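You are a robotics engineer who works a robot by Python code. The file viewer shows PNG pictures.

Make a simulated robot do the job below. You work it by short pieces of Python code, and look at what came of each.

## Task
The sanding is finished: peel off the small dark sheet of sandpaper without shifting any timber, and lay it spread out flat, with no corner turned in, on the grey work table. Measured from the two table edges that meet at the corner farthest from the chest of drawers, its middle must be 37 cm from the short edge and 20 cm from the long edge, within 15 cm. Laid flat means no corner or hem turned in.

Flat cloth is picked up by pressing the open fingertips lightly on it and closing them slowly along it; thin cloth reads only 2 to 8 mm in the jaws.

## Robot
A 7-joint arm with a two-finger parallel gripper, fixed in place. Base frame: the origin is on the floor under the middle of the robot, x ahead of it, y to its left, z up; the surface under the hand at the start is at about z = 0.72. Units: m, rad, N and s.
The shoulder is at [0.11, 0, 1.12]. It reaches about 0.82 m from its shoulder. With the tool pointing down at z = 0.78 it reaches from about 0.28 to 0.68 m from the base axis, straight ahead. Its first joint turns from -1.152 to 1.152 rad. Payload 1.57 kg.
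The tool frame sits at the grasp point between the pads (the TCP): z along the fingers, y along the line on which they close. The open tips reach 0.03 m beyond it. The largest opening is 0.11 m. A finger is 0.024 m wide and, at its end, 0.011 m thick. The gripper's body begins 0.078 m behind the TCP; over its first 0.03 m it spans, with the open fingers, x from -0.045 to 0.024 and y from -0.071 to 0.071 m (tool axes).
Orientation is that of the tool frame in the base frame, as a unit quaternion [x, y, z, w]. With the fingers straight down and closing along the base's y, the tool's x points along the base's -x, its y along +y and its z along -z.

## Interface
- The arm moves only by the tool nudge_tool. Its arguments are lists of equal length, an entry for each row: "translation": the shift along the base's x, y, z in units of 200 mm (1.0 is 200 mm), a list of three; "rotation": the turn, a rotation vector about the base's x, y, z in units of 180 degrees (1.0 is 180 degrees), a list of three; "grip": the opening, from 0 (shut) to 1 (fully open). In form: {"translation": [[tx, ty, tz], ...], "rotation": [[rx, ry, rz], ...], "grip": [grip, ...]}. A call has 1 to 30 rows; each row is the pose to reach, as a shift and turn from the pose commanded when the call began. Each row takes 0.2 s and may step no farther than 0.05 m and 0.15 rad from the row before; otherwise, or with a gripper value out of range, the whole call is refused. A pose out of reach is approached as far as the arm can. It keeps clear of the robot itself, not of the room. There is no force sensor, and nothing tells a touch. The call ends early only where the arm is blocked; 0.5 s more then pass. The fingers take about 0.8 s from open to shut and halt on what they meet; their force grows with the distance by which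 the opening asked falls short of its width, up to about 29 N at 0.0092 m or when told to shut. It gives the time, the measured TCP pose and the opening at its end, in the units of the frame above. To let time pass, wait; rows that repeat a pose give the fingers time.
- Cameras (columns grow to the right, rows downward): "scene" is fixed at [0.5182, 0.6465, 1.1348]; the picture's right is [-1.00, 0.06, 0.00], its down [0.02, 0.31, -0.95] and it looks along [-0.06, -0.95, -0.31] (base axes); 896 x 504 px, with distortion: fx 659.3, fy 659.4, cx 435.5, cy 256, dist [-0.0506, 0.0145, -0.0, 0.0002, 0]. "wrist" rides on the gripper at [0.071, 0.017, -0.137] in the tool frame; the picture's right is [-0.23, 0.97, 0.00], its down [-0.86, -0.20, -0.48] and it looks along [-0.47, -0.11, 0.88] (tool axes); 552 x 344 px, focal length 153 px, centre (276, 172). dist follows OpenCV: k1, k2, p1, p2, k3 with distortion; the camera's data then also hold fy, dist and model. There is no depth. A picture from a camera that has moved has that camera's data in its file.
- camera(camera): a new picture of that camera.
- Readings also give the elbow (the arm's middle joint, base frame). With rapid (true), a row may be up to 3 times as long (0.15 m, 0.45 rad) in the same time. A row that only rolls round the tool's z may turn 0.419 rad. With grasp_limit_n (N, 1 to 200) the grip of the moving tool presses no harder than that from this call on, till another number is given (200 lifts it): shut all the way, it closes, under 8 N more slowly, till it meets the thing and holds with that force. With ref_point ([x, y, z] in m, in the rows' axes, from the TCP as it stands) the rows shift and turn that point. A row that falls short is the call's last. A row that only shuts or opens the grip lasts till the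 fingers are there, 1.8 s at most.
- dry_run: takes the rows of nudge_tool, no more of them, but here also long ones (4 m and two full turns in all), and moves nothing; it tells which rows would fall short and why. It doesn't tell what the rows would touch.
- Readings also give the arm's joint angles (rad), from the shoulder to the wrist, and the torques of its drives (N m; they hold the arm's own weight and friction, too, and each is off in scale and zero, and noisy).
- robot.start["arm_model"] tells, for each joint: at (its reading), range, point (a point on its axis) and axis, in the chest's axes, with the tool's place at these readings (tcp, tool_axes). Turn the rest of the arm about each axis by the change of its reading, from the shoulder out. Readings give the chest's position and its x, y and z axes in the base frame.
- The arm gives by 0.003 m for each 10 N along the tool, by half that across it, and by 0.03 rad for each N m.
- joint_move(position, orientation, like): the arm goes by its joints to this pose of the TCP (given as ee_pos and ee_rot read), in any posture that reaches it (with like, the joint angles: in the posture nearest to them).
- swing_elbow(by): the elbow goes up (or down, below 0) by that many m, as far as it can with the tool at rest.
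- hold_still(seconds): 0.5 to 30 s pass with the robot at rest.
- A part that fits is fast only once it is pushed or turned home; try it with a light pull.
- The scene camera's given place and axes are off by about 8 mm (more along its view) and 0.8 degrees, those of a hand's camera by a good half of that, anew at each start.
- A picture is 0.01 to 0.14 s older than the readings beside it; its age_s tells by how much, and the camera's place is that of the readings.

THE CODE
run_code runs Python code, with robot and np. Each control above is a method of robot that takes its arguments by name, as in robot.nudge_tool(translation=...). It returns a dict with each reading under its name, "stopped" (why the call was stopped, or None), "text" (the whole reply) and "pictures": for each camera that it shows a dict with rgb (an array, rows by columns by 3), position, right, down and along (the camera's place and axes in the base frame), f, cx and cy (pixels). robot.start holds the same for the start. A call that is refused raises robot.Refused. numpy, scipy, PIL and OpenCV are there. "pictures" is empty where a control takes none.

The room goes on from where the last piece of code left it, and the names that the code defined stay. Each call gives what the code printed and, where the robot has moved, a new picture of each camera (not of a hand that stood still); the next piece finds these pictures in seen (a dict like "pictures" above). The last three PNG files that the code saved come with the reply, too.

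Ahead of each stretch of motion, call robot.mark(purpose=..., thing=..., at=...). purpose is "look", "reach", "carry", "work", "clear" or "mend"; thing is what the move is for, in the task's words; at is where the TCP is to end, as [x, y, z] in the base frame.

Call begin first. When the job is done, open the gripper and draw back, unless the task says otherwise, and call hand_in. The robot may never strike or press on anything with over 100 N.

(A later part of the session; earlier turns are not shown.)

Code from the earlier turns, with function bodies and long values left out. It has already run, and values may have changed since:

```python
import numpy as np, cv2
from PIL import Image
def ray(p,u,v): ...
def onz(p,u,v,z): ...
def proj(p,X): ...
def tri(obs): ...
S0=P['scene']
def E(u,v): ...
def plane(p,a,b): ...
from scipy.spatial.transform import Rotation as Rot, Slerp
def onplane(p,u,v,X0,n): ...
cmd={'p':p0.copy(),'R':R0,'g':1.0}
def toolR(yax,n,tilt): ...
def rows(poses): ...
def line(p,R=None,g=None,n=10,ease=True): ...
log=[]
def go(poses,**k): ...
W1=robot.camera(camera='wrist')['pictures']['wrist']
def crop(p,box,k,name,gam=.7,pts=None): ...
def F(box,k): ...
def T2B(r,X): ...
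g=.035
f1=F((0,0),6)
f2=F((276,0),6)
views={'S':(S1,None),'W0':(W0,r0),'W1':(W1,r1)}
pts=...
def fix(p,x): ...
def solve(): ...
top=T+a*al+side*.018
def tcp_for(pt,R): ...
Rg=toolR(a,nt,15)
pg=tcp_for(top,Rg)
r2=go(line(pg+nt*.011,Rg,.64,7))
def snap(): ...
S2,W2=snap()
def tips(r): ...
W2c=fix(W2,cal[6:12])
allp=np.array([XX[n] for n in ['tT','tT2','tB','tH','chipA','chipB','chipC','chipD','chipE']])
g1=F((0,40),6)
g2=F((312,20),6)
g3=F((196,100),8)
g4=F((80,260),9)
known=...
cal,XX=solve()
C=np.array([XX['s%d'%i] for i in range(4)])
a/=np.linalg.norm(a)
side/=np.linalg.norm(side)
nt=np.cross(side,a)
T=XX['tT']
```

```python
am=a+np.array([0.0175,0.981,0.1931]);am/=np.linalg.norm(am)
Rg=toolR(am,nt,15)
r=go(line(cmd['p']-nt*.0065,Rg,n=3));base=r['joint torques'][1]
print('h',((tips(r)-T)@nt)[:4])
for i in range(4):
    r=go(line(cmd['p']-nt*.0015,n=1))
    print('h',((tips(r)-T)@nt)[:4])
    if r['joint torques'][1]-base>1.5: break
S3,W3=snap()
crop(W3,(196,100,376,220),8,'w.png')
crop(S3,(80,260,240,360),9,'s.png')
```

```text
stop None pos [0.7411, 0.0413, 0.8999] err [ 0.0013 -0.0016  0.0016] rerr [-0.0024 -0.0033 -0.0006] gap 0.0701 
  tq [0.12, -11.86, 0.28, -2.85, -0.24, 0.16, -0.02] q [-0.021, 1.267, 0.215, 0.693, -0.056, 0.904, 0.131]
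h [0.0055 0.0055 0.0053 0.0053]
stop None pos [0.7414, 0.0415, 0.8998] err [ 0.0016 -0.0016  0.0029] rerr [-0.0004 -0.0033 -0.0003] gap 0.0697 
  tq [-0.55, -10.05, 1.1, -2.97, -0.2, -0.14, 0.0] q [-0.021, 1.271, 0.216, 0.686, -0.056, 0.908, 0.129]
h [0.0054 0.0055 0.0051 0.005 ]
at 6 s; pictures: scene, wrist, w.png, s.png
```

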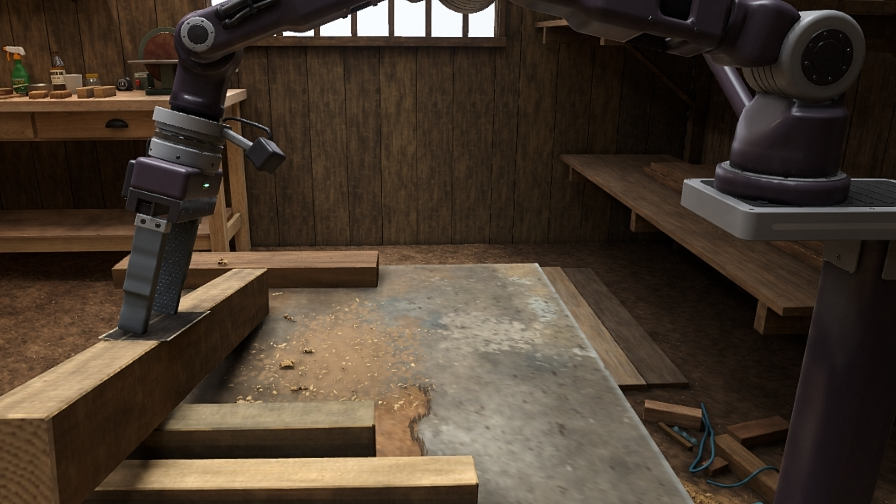

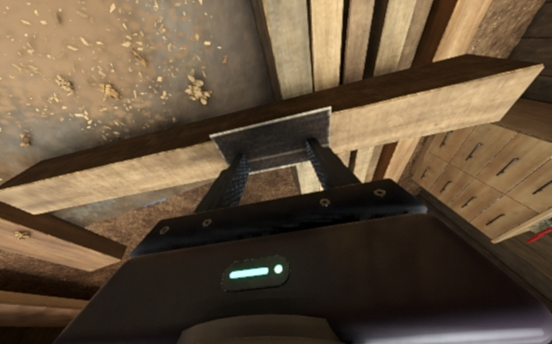

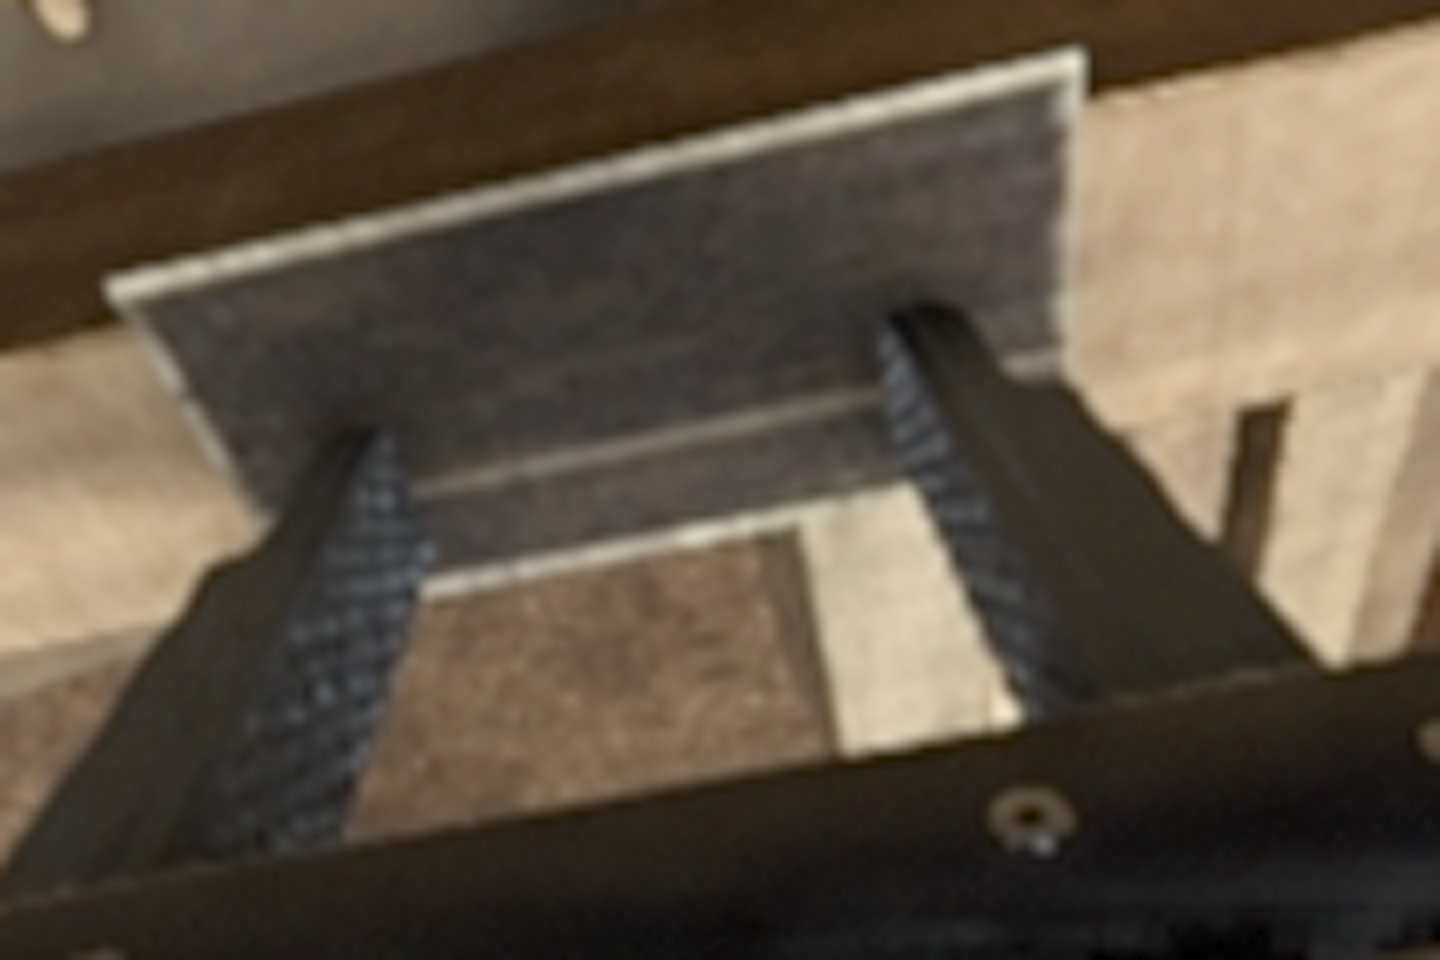

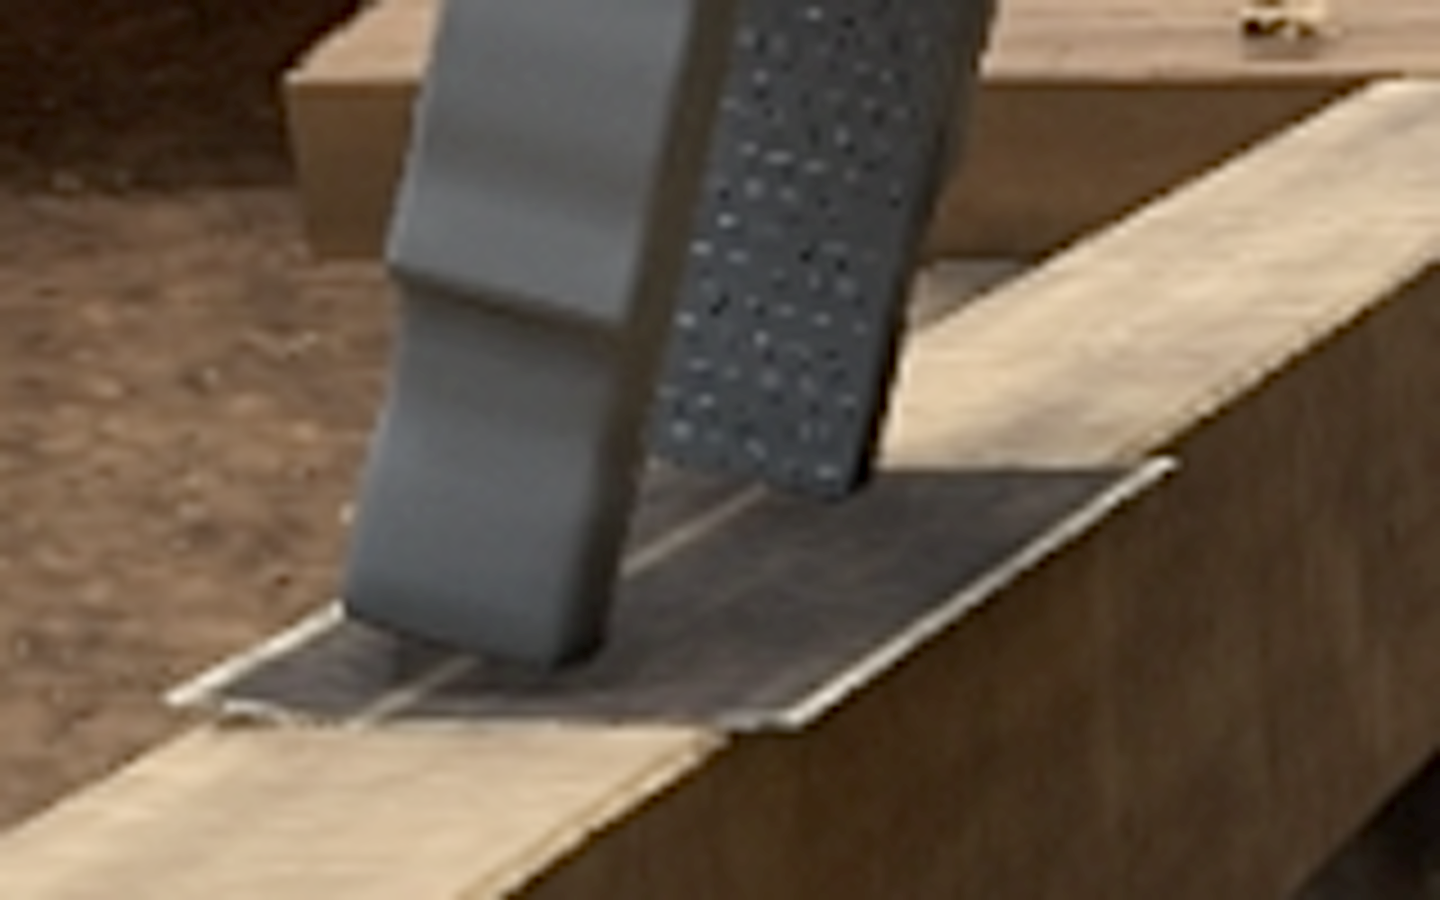

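```python
robot.mark(purpose='work',thing='small dark sheet of sandpaper',at=[float(v) for v in cmd['p']])
r=go(line(cmd['p'],g=.46,n=5,ease=False))
S4,W4=snap()
crop(W4,(196,100,376,220),8,'w.png')
crop(S4,(80,260,240,360),9,'s.png')
```

```text
stop None pos [0.7413, 0.0417, 0.8998] err [ 0.0015 -0.0014  0.0029] rerr [ 0.0036 -0.0076 -0.0002] gap 0.0507 
  tq [0.21, -10.38, 0.2, -1.97, -0.36, 0.28, -0.04] q [-0.019, 1.265, 0.215, 0.7, -0.052, 0.895, 0.129]
at 9 s; pictures: scene, wrist, w.png, s.png
```

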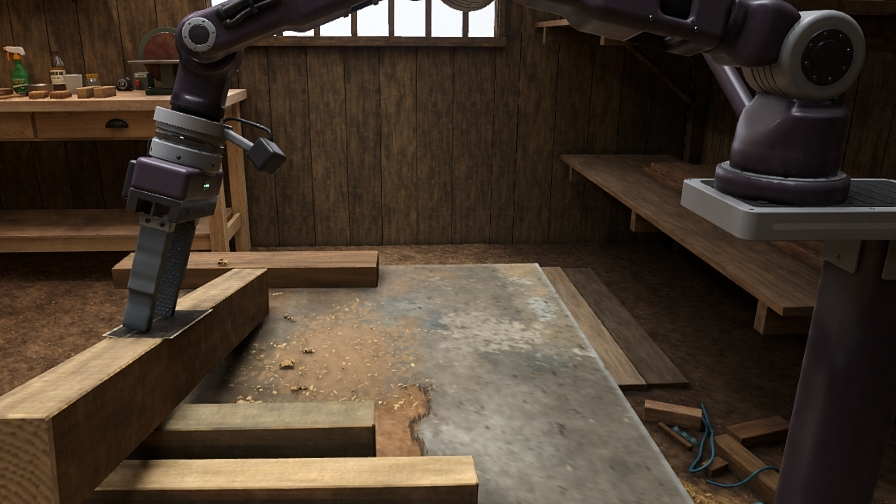

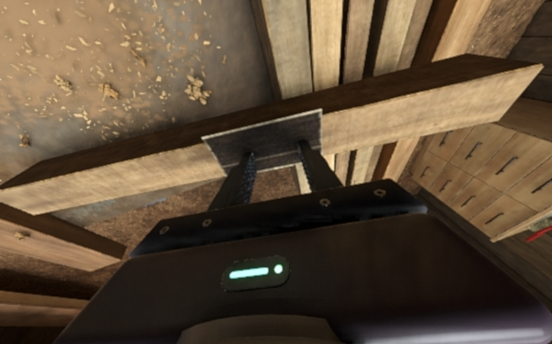

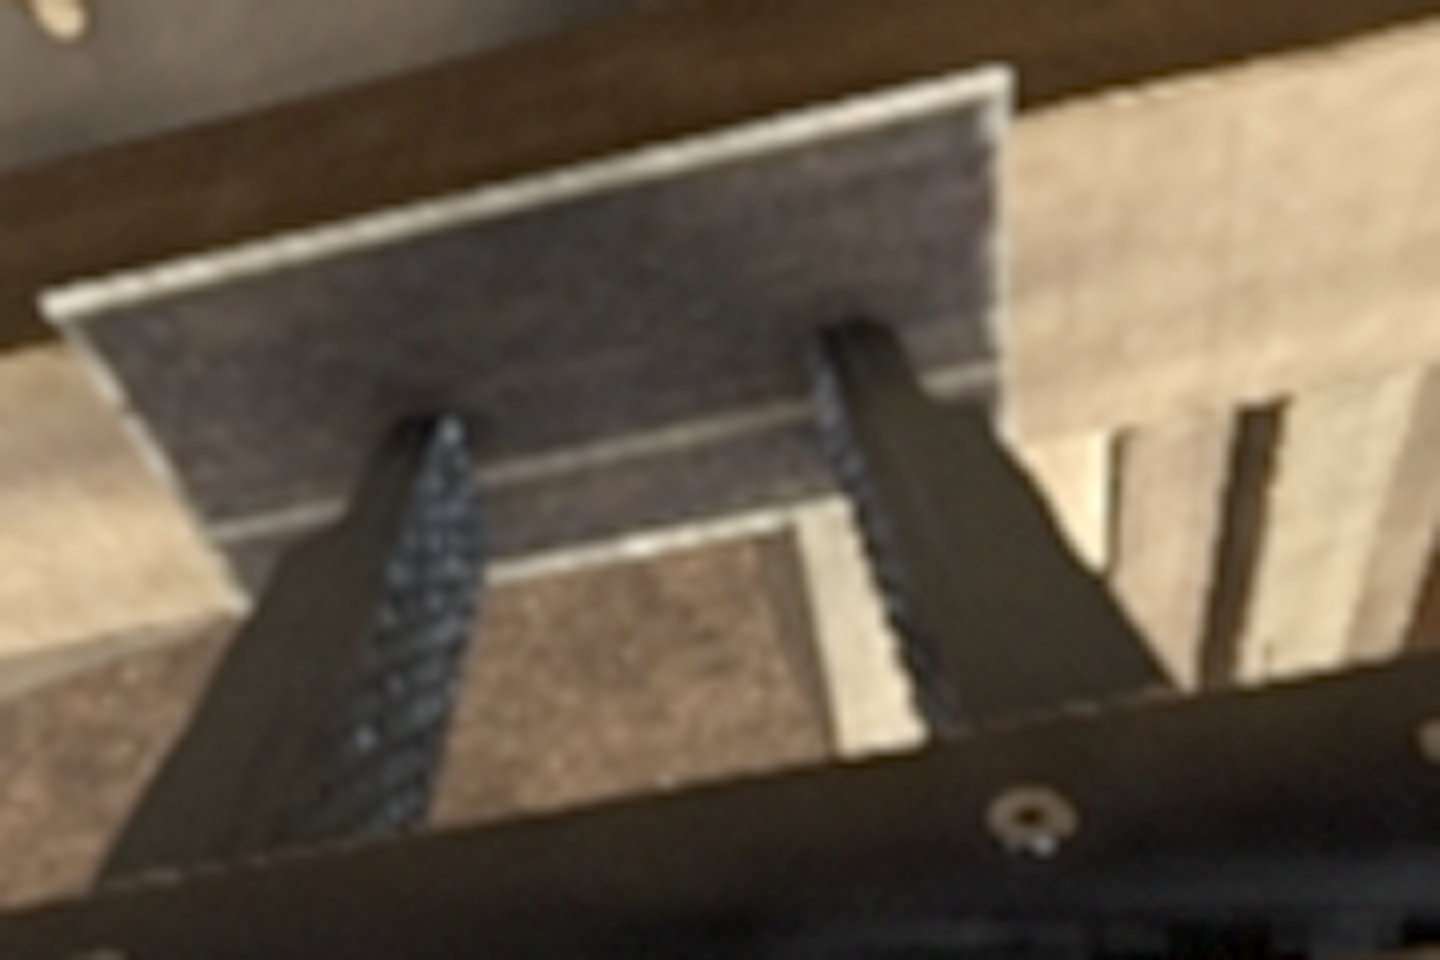

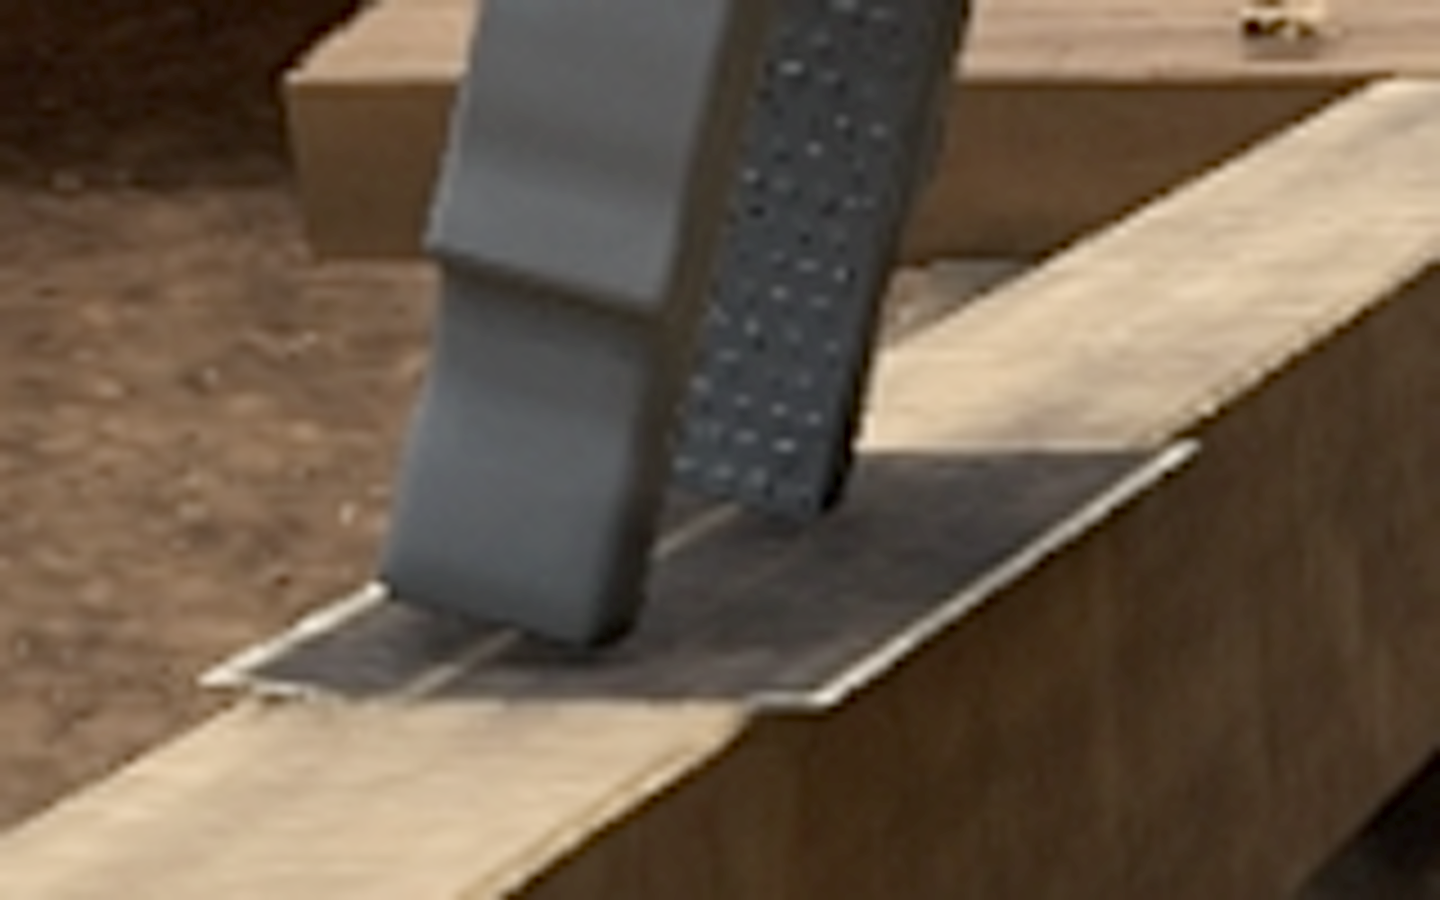

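```python
am_=robot.start['arm_model'];chest=np.array(robot.start['chest position'])
def fk(q):
    Rm=Rot.identity();t=np.zeros(3);J=[]
    for i in range(7):
        ax=Rm.apply(am_['axis'][i]);pt=Rm.apply(am_['point'][i])+t;J.append((ax,pt+chest))
        Ri=Rot.from_rotvec(ax/np.linalg.norm(ax)*(q[i]-am_['at'][i]));t=Ri.apply(t-pt)+pt;Rm=Ri*Rm
    return Rm.apply(am_['tcp'])+t+chest,J
def wrench(r,rb,pt):
    _,J=fk(r['joint angles']);dt=np.array(r['joint torques'])-np.array(rb['joint torques'])
    Jm=np.array([np.r_[np.cross(ax,pt-p_),ax] for ax,p_ in J])
    # unknown: force (side,a,nt) and moment about side
    Bm=np.zeros((6,4));Bm[:3,0]=side;Bm[:3,1]=a;Bm[:3,2]=nt;Bm[3:,3]=side
    wgt=1/np.array([.3,.4,.3,.3,.08,.1,.05])
    A=(Jm@Bm)*wgt[:,None];x=np.linalg.lstsq(A,-dt*wgt,rcond=None)[0]
    return x,np.sqrt(np.diag(np.linalg.inv(A.T@A)))
for r in log[2:]: print(wrench(r,r2,top+nt*.005))
# timber edges in the wrist pictures -> direction
def edgefit(p,P0,P1,n=60,half=4):
    im=cv2.GaussianBlur(p['rgb'].astype(np.float32).mean(2),(0,0),.7)
    from scipy.ndimage import map_coordinates
    P0=np.array(P0,float);P1=np.array(P1,float);t=(P1-P0)/np.linalg.norm(P1-P0);nn=np.array([-t[1],t[0]]);out=[]
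    ss=np.arange(-half,half+.01,.1)
    for f in np.linspace(0,1,n):
        c=P0+(P1-P0)*f;Q=c+ss[:,None]*nn;v=map_coordinates(im,[Q[:,1],Q[:,0]],order=3,mode='nearest');gr=np.abs(np.gradient(v))
        out.append(c+ss[np.argmax(gr)]*nn)
    return np.array(out)
def planefit(p,Q):
    D=np.array([ray(p,*q)[1] for q in Q]);m=np.ones(len(D),bool)
    for i in range(5):
        n=np.linalg.svd(D[m])[2][-1];e=np.abs(D@n);m=e<max(2.5*np.median(e),1e-4)
    return n
e1=np.vstack([edgefit(W1,f1(430,950),f1(1430,703)),edgefit(W1,f2(330,575),f2(1080,395))])
e2=np.vstack([edgefit(W1,f1(600,1072),f1(1450,890)),edgefit(W1,f2(340,770),f2(980,630))])
e3=np.vstack([edgefit(W1,f1(600,820),f1(1640,558)),edgefit(W1,f2(20,548),f2(880,337))])
N=np.array([planefit(W1,e) for e in(e1,e2,e3)]);dd=np.linalg.svd(N)[2][-1];print('W1',dd,N@dd)
e1=np.vstack([edgefit(W2,g1(20,882),g1(1250,595)),edgefit(W2,g2(130,538),g2(1280,262))])
e2=np.vstack([edgefit(W2,g1(260,1035),g1(1280,812)),edgefit(W2,g2(170,778),g2(1060,600))])
e3=np.vstack([edgefit(W2,g1(300,710),g1(1420,424)),edgefit(W2,g2(20,424),g2(870,210))])
N=np.array([planefit(W2,e) for e in(e1,e2,e3)]);dd=np.linalg.svd(N)[2][-1];print('W2',dd,N@dd)
print('tool y',cmd['R'].as_matrix()[:,1],Rot.from_quat(log[-1]['ee_rot']).as_matrix()[:,1])
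crop(S4,(100,295,220,345),12,'s.png',gam=.5);crop(S3,(100,295,220,345),12,'s2.png',gam=.5)
```

```text
(array([0.6205, 0.8484, 3.7285, 0.0238]), array([0.4539, 0.4232, 0.6736, 0.1193]))
(array([-1.43  ,  0.1257,  7.0797,  0.1413]), array([0.4542, 0.424 , 0.6731, 0.1194]))
(array([0.4408, 1.4062, 6.2444, 0.1173]), array([0.4556, 0.4226, 0.6749, 0.1187]))
W1 [0.0189 0.9797 0.1995] [0.0003 0.0001 0.0002]
W2 [0.0218 0.98   0.1979] [0.0001 0.     0.0001]
tool y [0.0212 0.982  0.1879] [0.02   0.9813 0.1916]
at 9 s; pictures: s.png, s2.png
```

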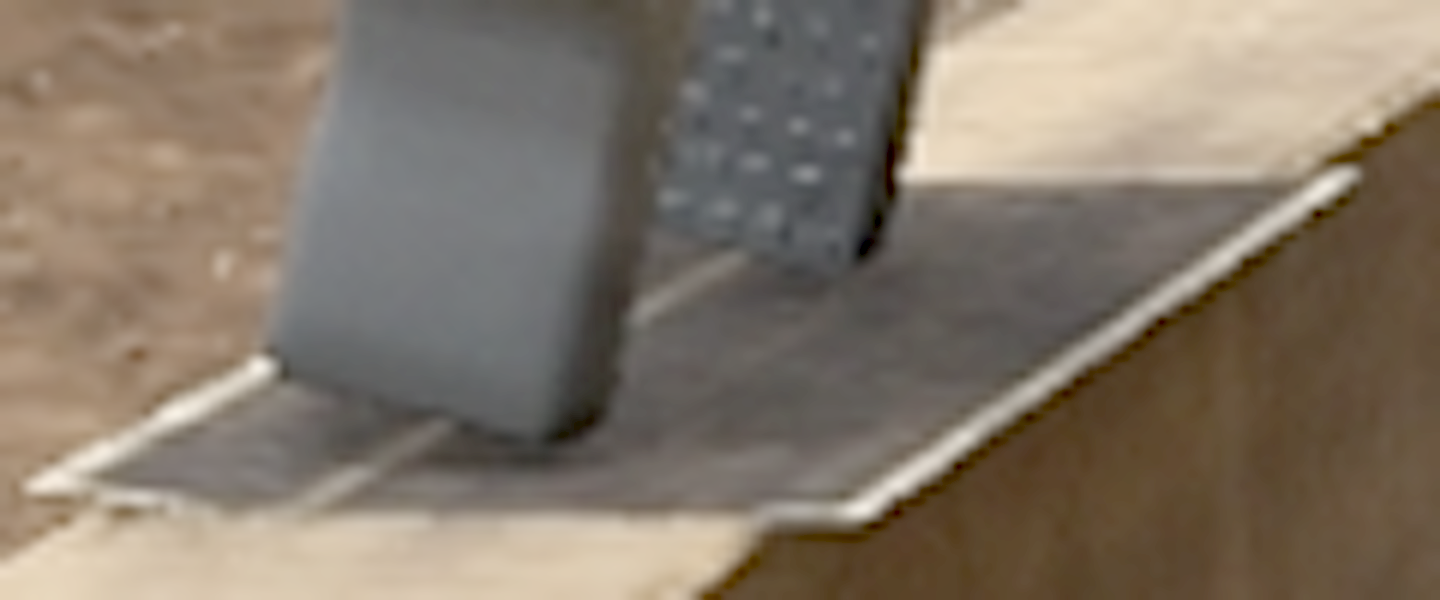

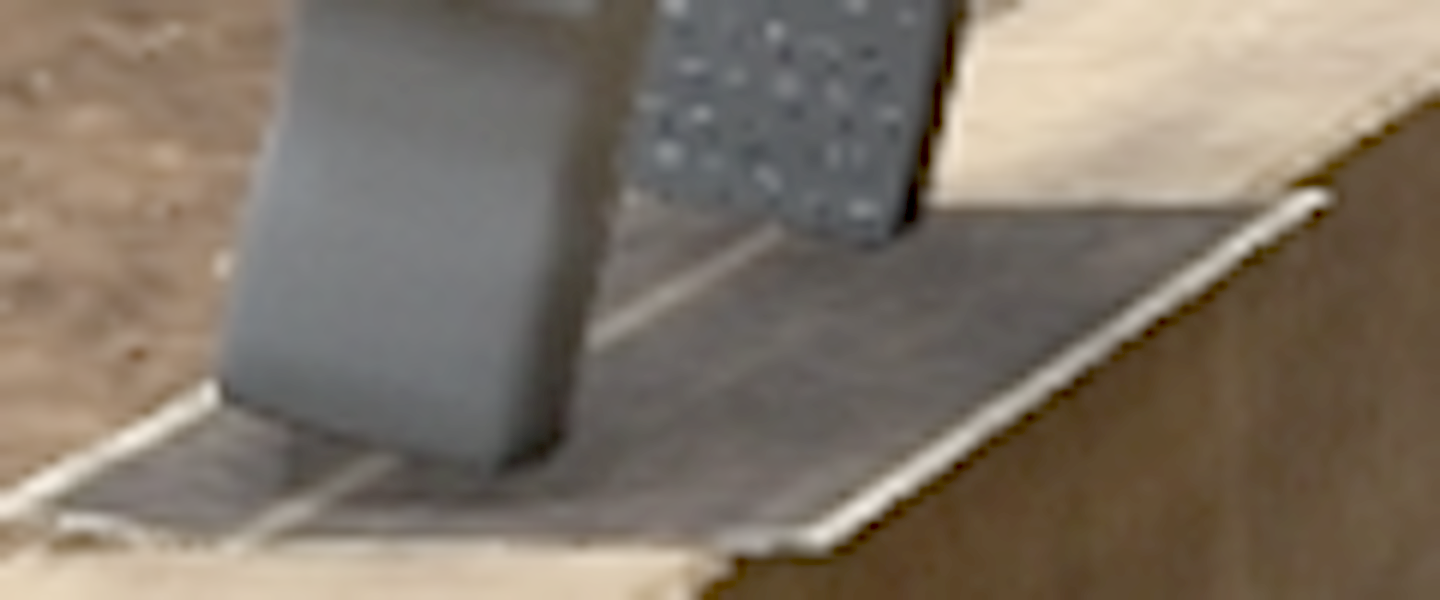

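```python
robot.mark(purpose='work',thing='small dark sheet of sandpaper',at=[float(v) for v in cmd['p']-nt*.001])
dR=Rot.from_rotvec(side*.013);piv=cmd['p']+cmd['R'].apply([.0115,0,.03])
pn=piv+dR.apply(cmd['p']-piv)-nt*.001;Rn=dR*cmd['R']
ps=[(pn,Rn,.46),(pn,Rn,.46)]+[(pn,Rn,g_) for g_ in (.425,.39,.355,.32)]
r=go(ps);print(wrench(r,r2,top+nt*.005)[0])
S5,W5=snap()
crop(W5,(196,100,376,220),8,'w.png')
crop(S5,(80,260,240,360),9,'s.png')
```

```text
stop None pos [0.7421, 0.0392, 0.9001] err [ 0.0023 -0.0037  0.0043] rerr [-0.007  -0.0012 -0.0014] gap 0.0353 
  tq [-1.98, -8.93, 1.71, -2.09, 0.29, 0.28, 0.09] q [-0.016, 1.274, 0.222, 0.679, -0.054, 0.913, 0.127]
[ 0.0813 -1.3977  8.592   0.0675]
at 10 s; pictures: scene, wrist, w.png, s.png
```

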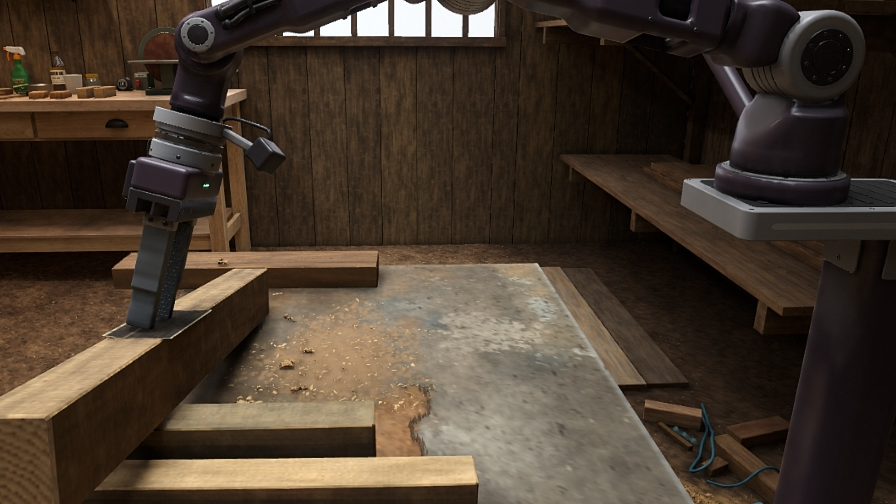

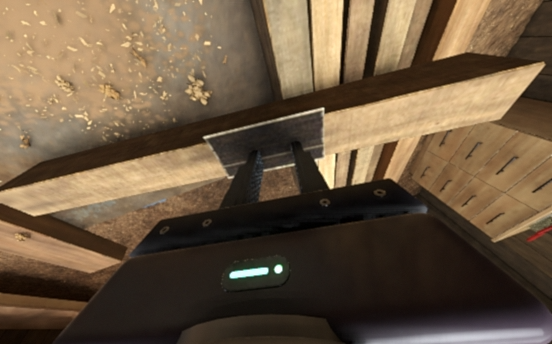

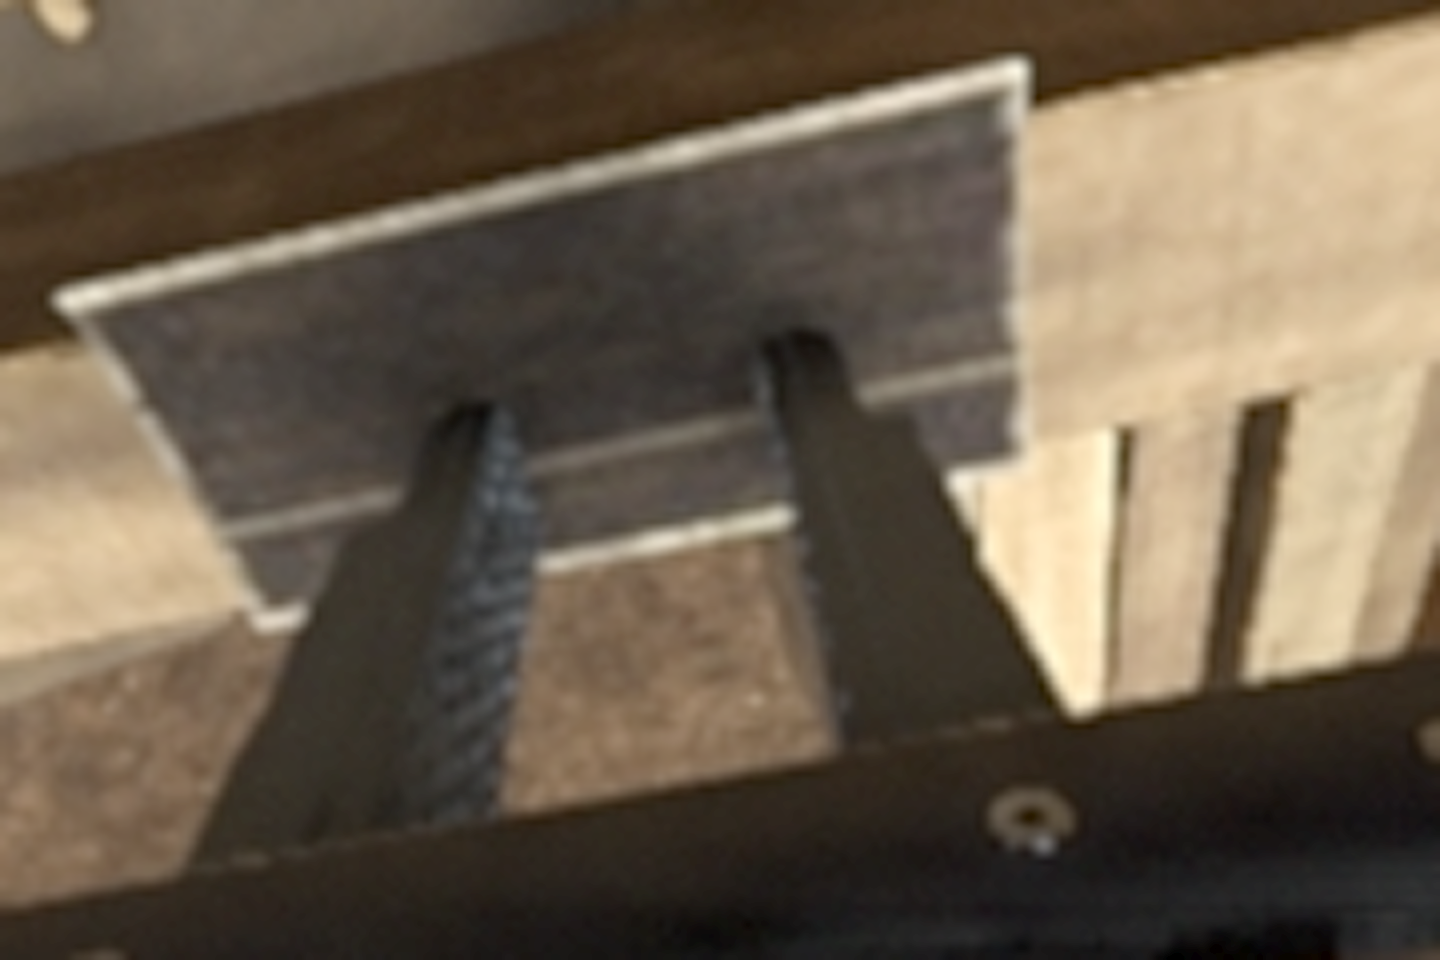

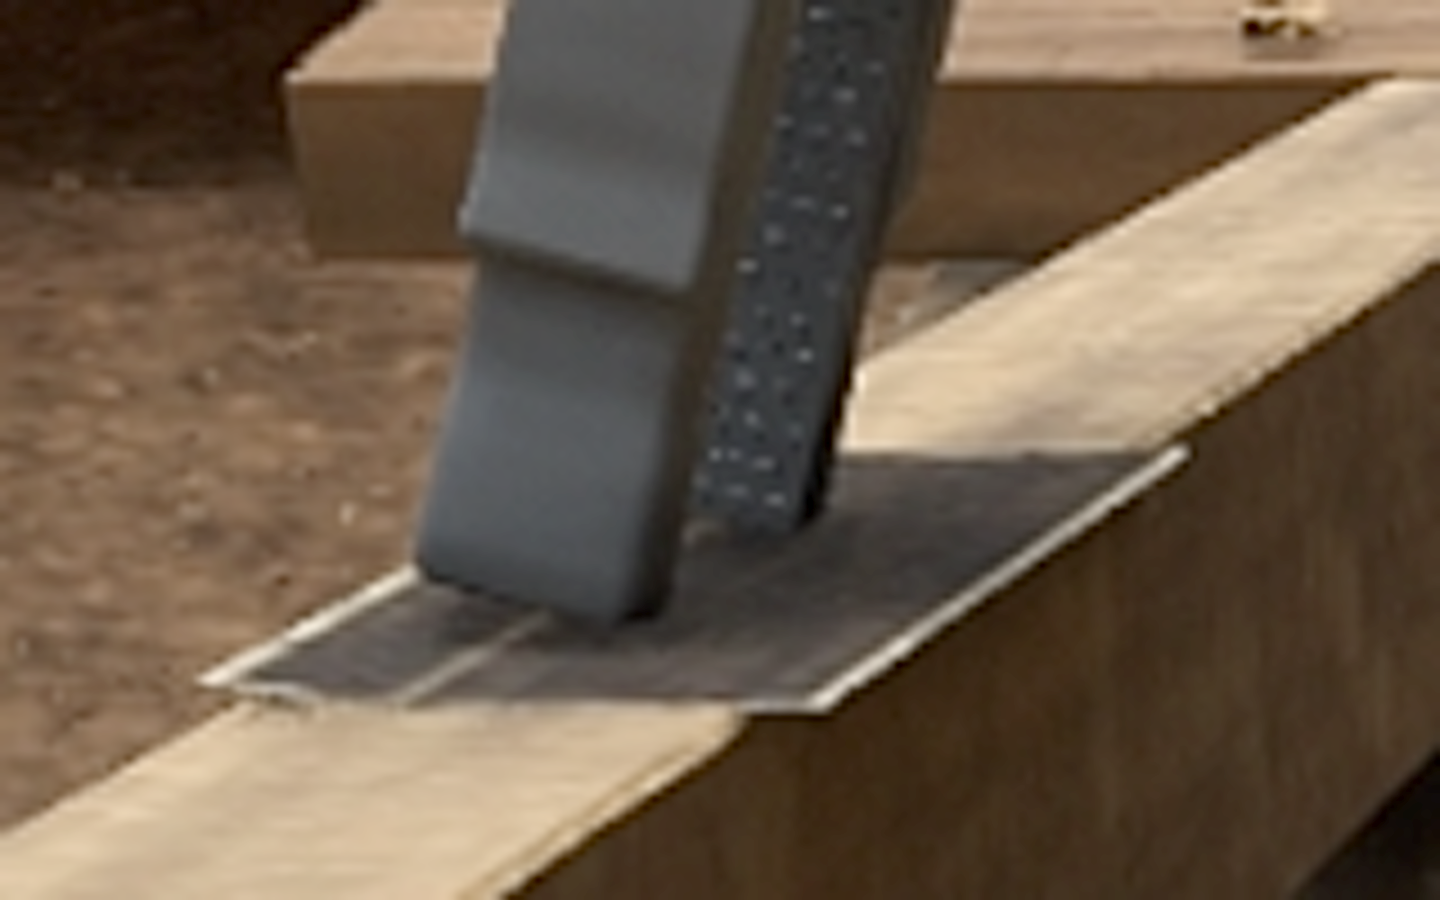

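```python
S5c=fix(S5,cal[:6]);W5c=fix(W5,cal[6:12])
cs=[tri([(S5c,*g4(*s_)),(W5c,*g3(*w_))]) for s_,w_ in [((200,684),(1028,468)),((1191,449),(50,293)),((826,712),(1028,55))]]
for X,e in cs: print(X,e,(X-T)@side,(X-T)@a,(X-T)@nt)
rr=log[-1];print((tips(rr)-T)@side,(tips(rr)-T)@a,(tips(rr)-T)@nt)
ctip=cmd['p']+cmd['R'].apply([.0115,0,.03]);print((ctip-T)@side,(ctip-T)@a,(ctip-T)@nt)
def stack(L,box,k,name,gam=.55):
    x0,y0,x1,y1=box
    Image.fromarray(np.vstack([(255*(cv2.resize(p['rgb'][y0:y1,x0:x1],None,fx=k,fy=k,interpolation=cv2.INTER_LANCZOS4)/255.)**gam).astype(np.uint8) for p in L])).save(name)
stack([S0,S3,S4,S5],(92,304,222,346),9,'s.png')
```

```text
[0.7732 0.1004 0.8778] [0.0004, 0.0004] 0.05342996986535476 0.4387826736421097 0.00468629041641562
[ 0.7081 -0.0195  0.8524] [0.0004, 0.0004] -0.008629766629879559 0.3146349416937889 0.0019523746842299156
[0.711  0.1036 0.8754] [0.0001, 0.0001] -0.008809170103990883 0.4398592291141068 0.0020002811083539157
[0.0206 0.0206 0.0207 0.0207 0.0428 0.0428 0.0429 0.0429] [0.3999 0.4109 0.3646 0.3536 0.3999 0.4109 0.3646 0.3536] [0.0062 0.0063 0.0058 0.0056 0.0122 0.0123 0.0118 0.0116]
0.01819640932435814 0.38525320092995113 0.0010767397340964158
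at 10 s; pictures: s.png
```

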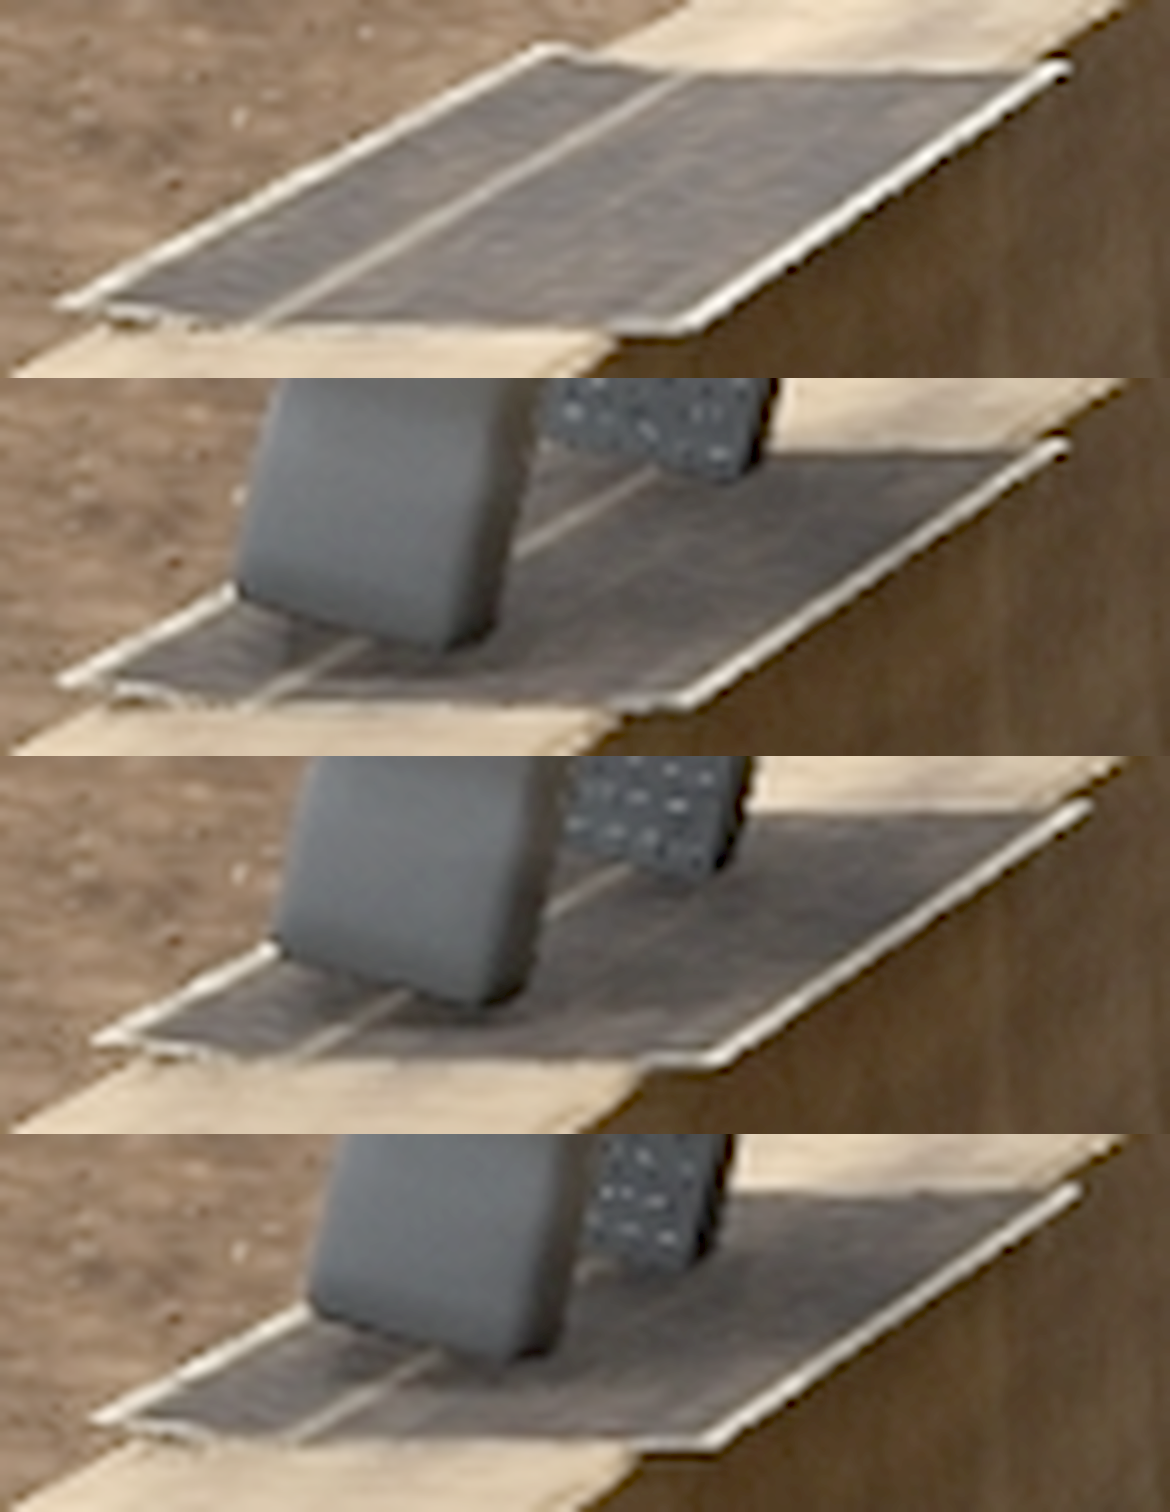

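```python
Rg=Rot.from_rotvec(-side*.005)*cmd['R']
def at(s_,a_,h_,R): return tcp_for(T+side*s_+a*a_+nt*h_,R)
robot.mark(purpose='mend',thing='small dark sheet of sandpaper',at=[float(v) for v in at(.018,.378,0,Rg)])
ps=[(at(.018,.384,.008,Rg),Rg,.32),(at(.018,.382,.013,Rg),Rg,.34),(at(.018,.379,.014,Rg),Rg,.6),(at(.018,.378,.013,Rg),Rg,.855),(at(.018,.378,.011,Rg),Rg,.855),(at(.018,.378,.009,Rg),Rg,.855),(at(.018,.378,.006,Rg),Rg,.855),(at(.018,.378,.003,Rg),Rg,.855),(at(.018,.378,0,Rg),Rg,.855)]
r=go(ps);print(wrench(r,r2,top+nt*.005)[0],(tips(r)-T)@nt)
S6,W6=snap()
robot.mark(purpose='work',thing='small dark sheet of sandpaper',at=[float(v) for v in cmd['p']])
r=go(line(cmd['p'],g=.70,n=5,ease=False));print(wrench(r,r2,top+nt*.005)[0],(tips(r)-T)@nt)
S7,W7=snap()
stack([S6,S7],(88,285,228,350),9,'s.png');stack([W6,W7],(186,95,366,195),7,'w.png')
```

```text
stop None pos [0.7404, 0.0334, 0.8981] err [ 0.001  -0.0027  0.0047] rerr [-0.0018 -0.0012 -0.0033] gap 0.0944 
  tq [0.19, -7.55, 0.31, -2.12, -0.26, -0.04, 0.04] q [-0.002, 1.274, 0.223, 0.684, -0.052, 0.911, 0.113]
[-2.0507  2.1111 10.9587 -0.1666] [0.0056 0.0057 0.0045 0.0044 0.0116 0.0117 0.0105 0.0104]
stop None pos [0.7406, 0.0332, 0.898] err [ 0.0012 -0.0029  0.0046] rerr [-0.0039 -0.0009 -0.0036] gap 0.0781 
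  tq [-1.08, -7.22, 1.16, -1.74, 0.1, 0.42, 0.07] q [-0.003, 1.274, 0.223, 0.684, -0.054, 0.911, 0.115]
[-0.1735  0.3716 10.8515 -0.1102] [0.0054 0.0055 0.0046 0.0045 0.0114 0.0115 0.0106 0.0105]
at 14 s; pictures: scene, wrist, s.png, w.png
```

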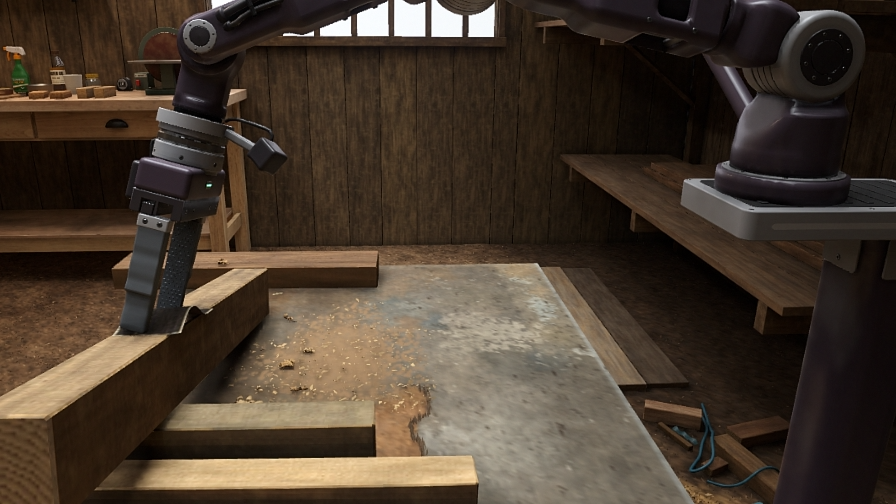

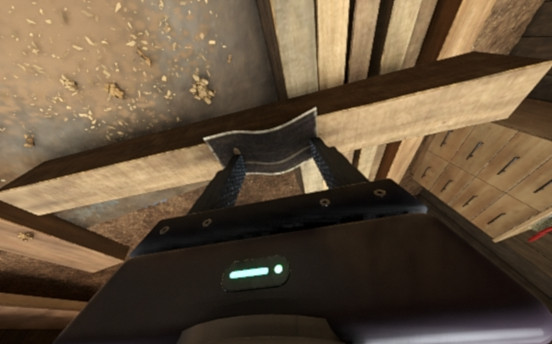

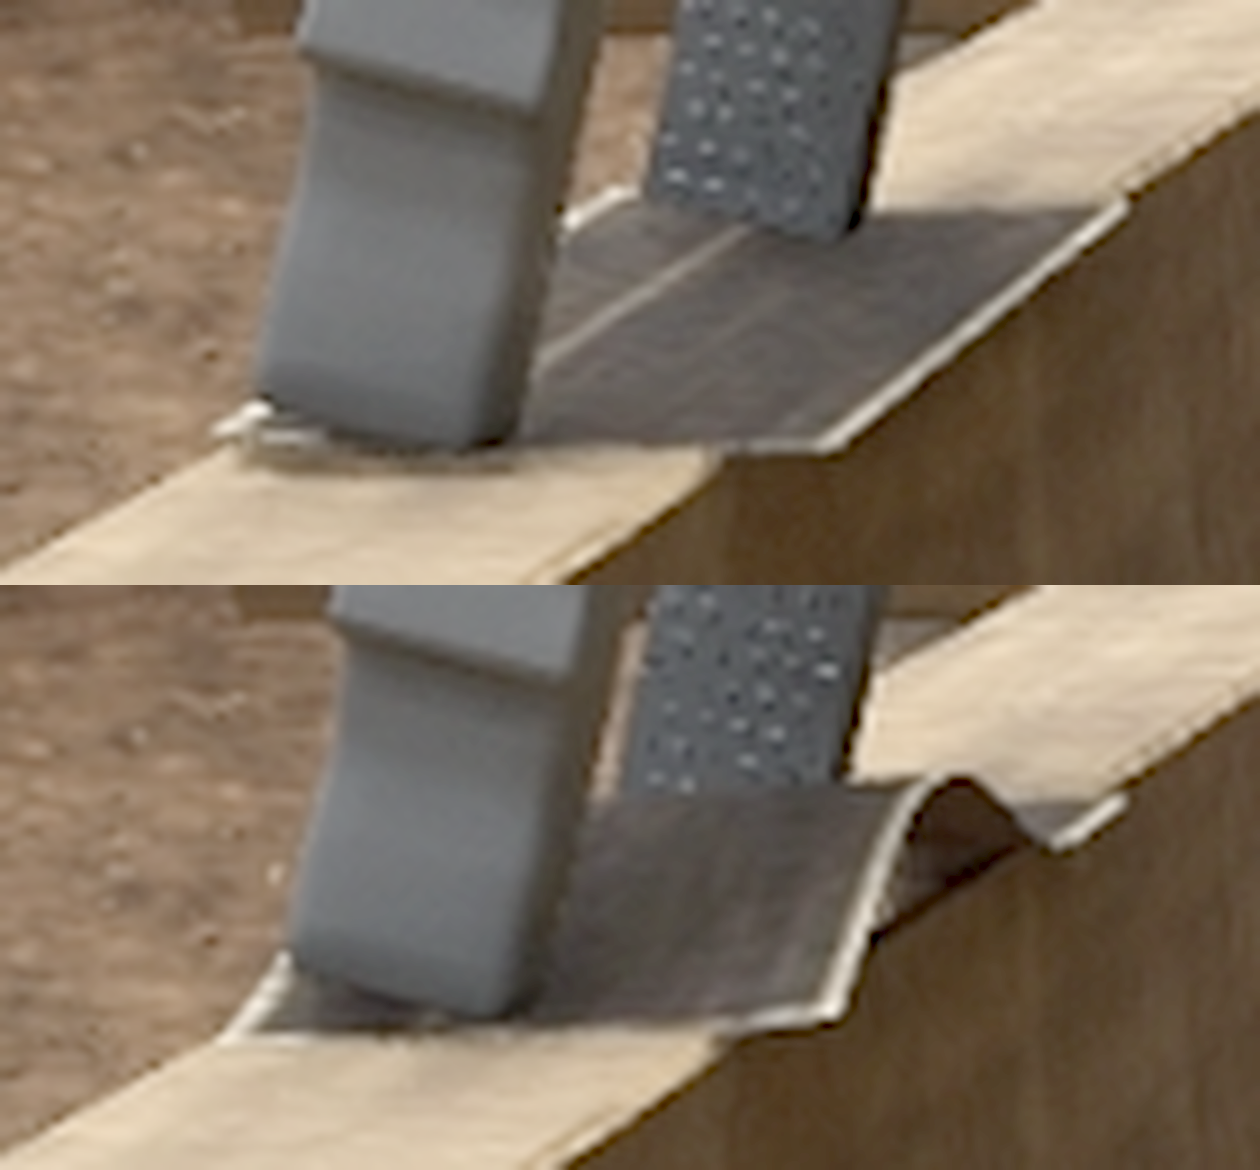

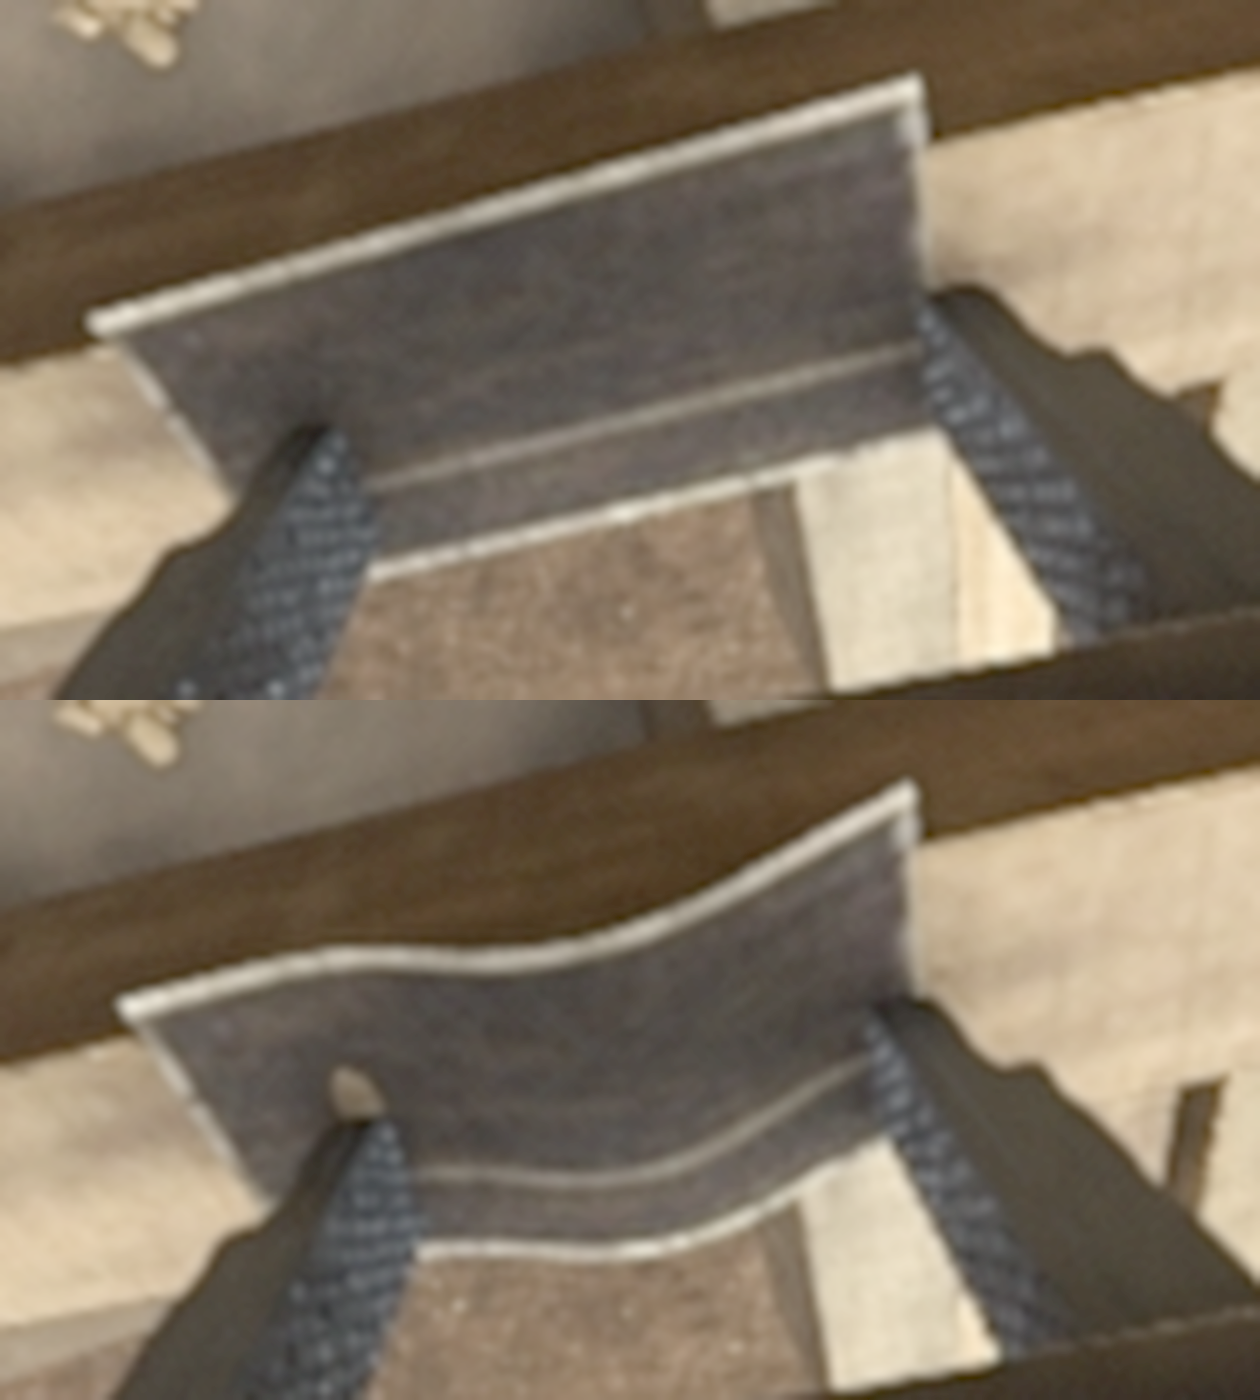

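```python
r=go(line(cmd['p'],g=.25,n=12,ease=False));print(wrench(r,r2,top+nt*.005)[0],(tips(r)-T)@nt)
S8,W8=snap()
crop(W8,(196,100,376,220),8,'w.png')
crop(S8,(80,260,240,360),9,'s.png')
```

```text
stop None pos [0.7407, 0.0334, 0.8981] err [ 0.0013 -0.0027  0.0047] rerr [-0.0001 -0.0053 -0.0015] gap 0.0281 
  tq [-1.3, -7.9, 0.82, -1.48, 0.23, 0.2, 0.07] q [-0.002, 1.269, 0.222, 0.698, -0.049, 0.897, 0.112]
[-0.755   0.0238 10.7011 -0.1487] [0.0052 0.0054 0.0049 0.0047 0.0113 0.0115 0.0109 0.0108]
at 19 s; pictures: scene, wrist, w.png, s.png
```

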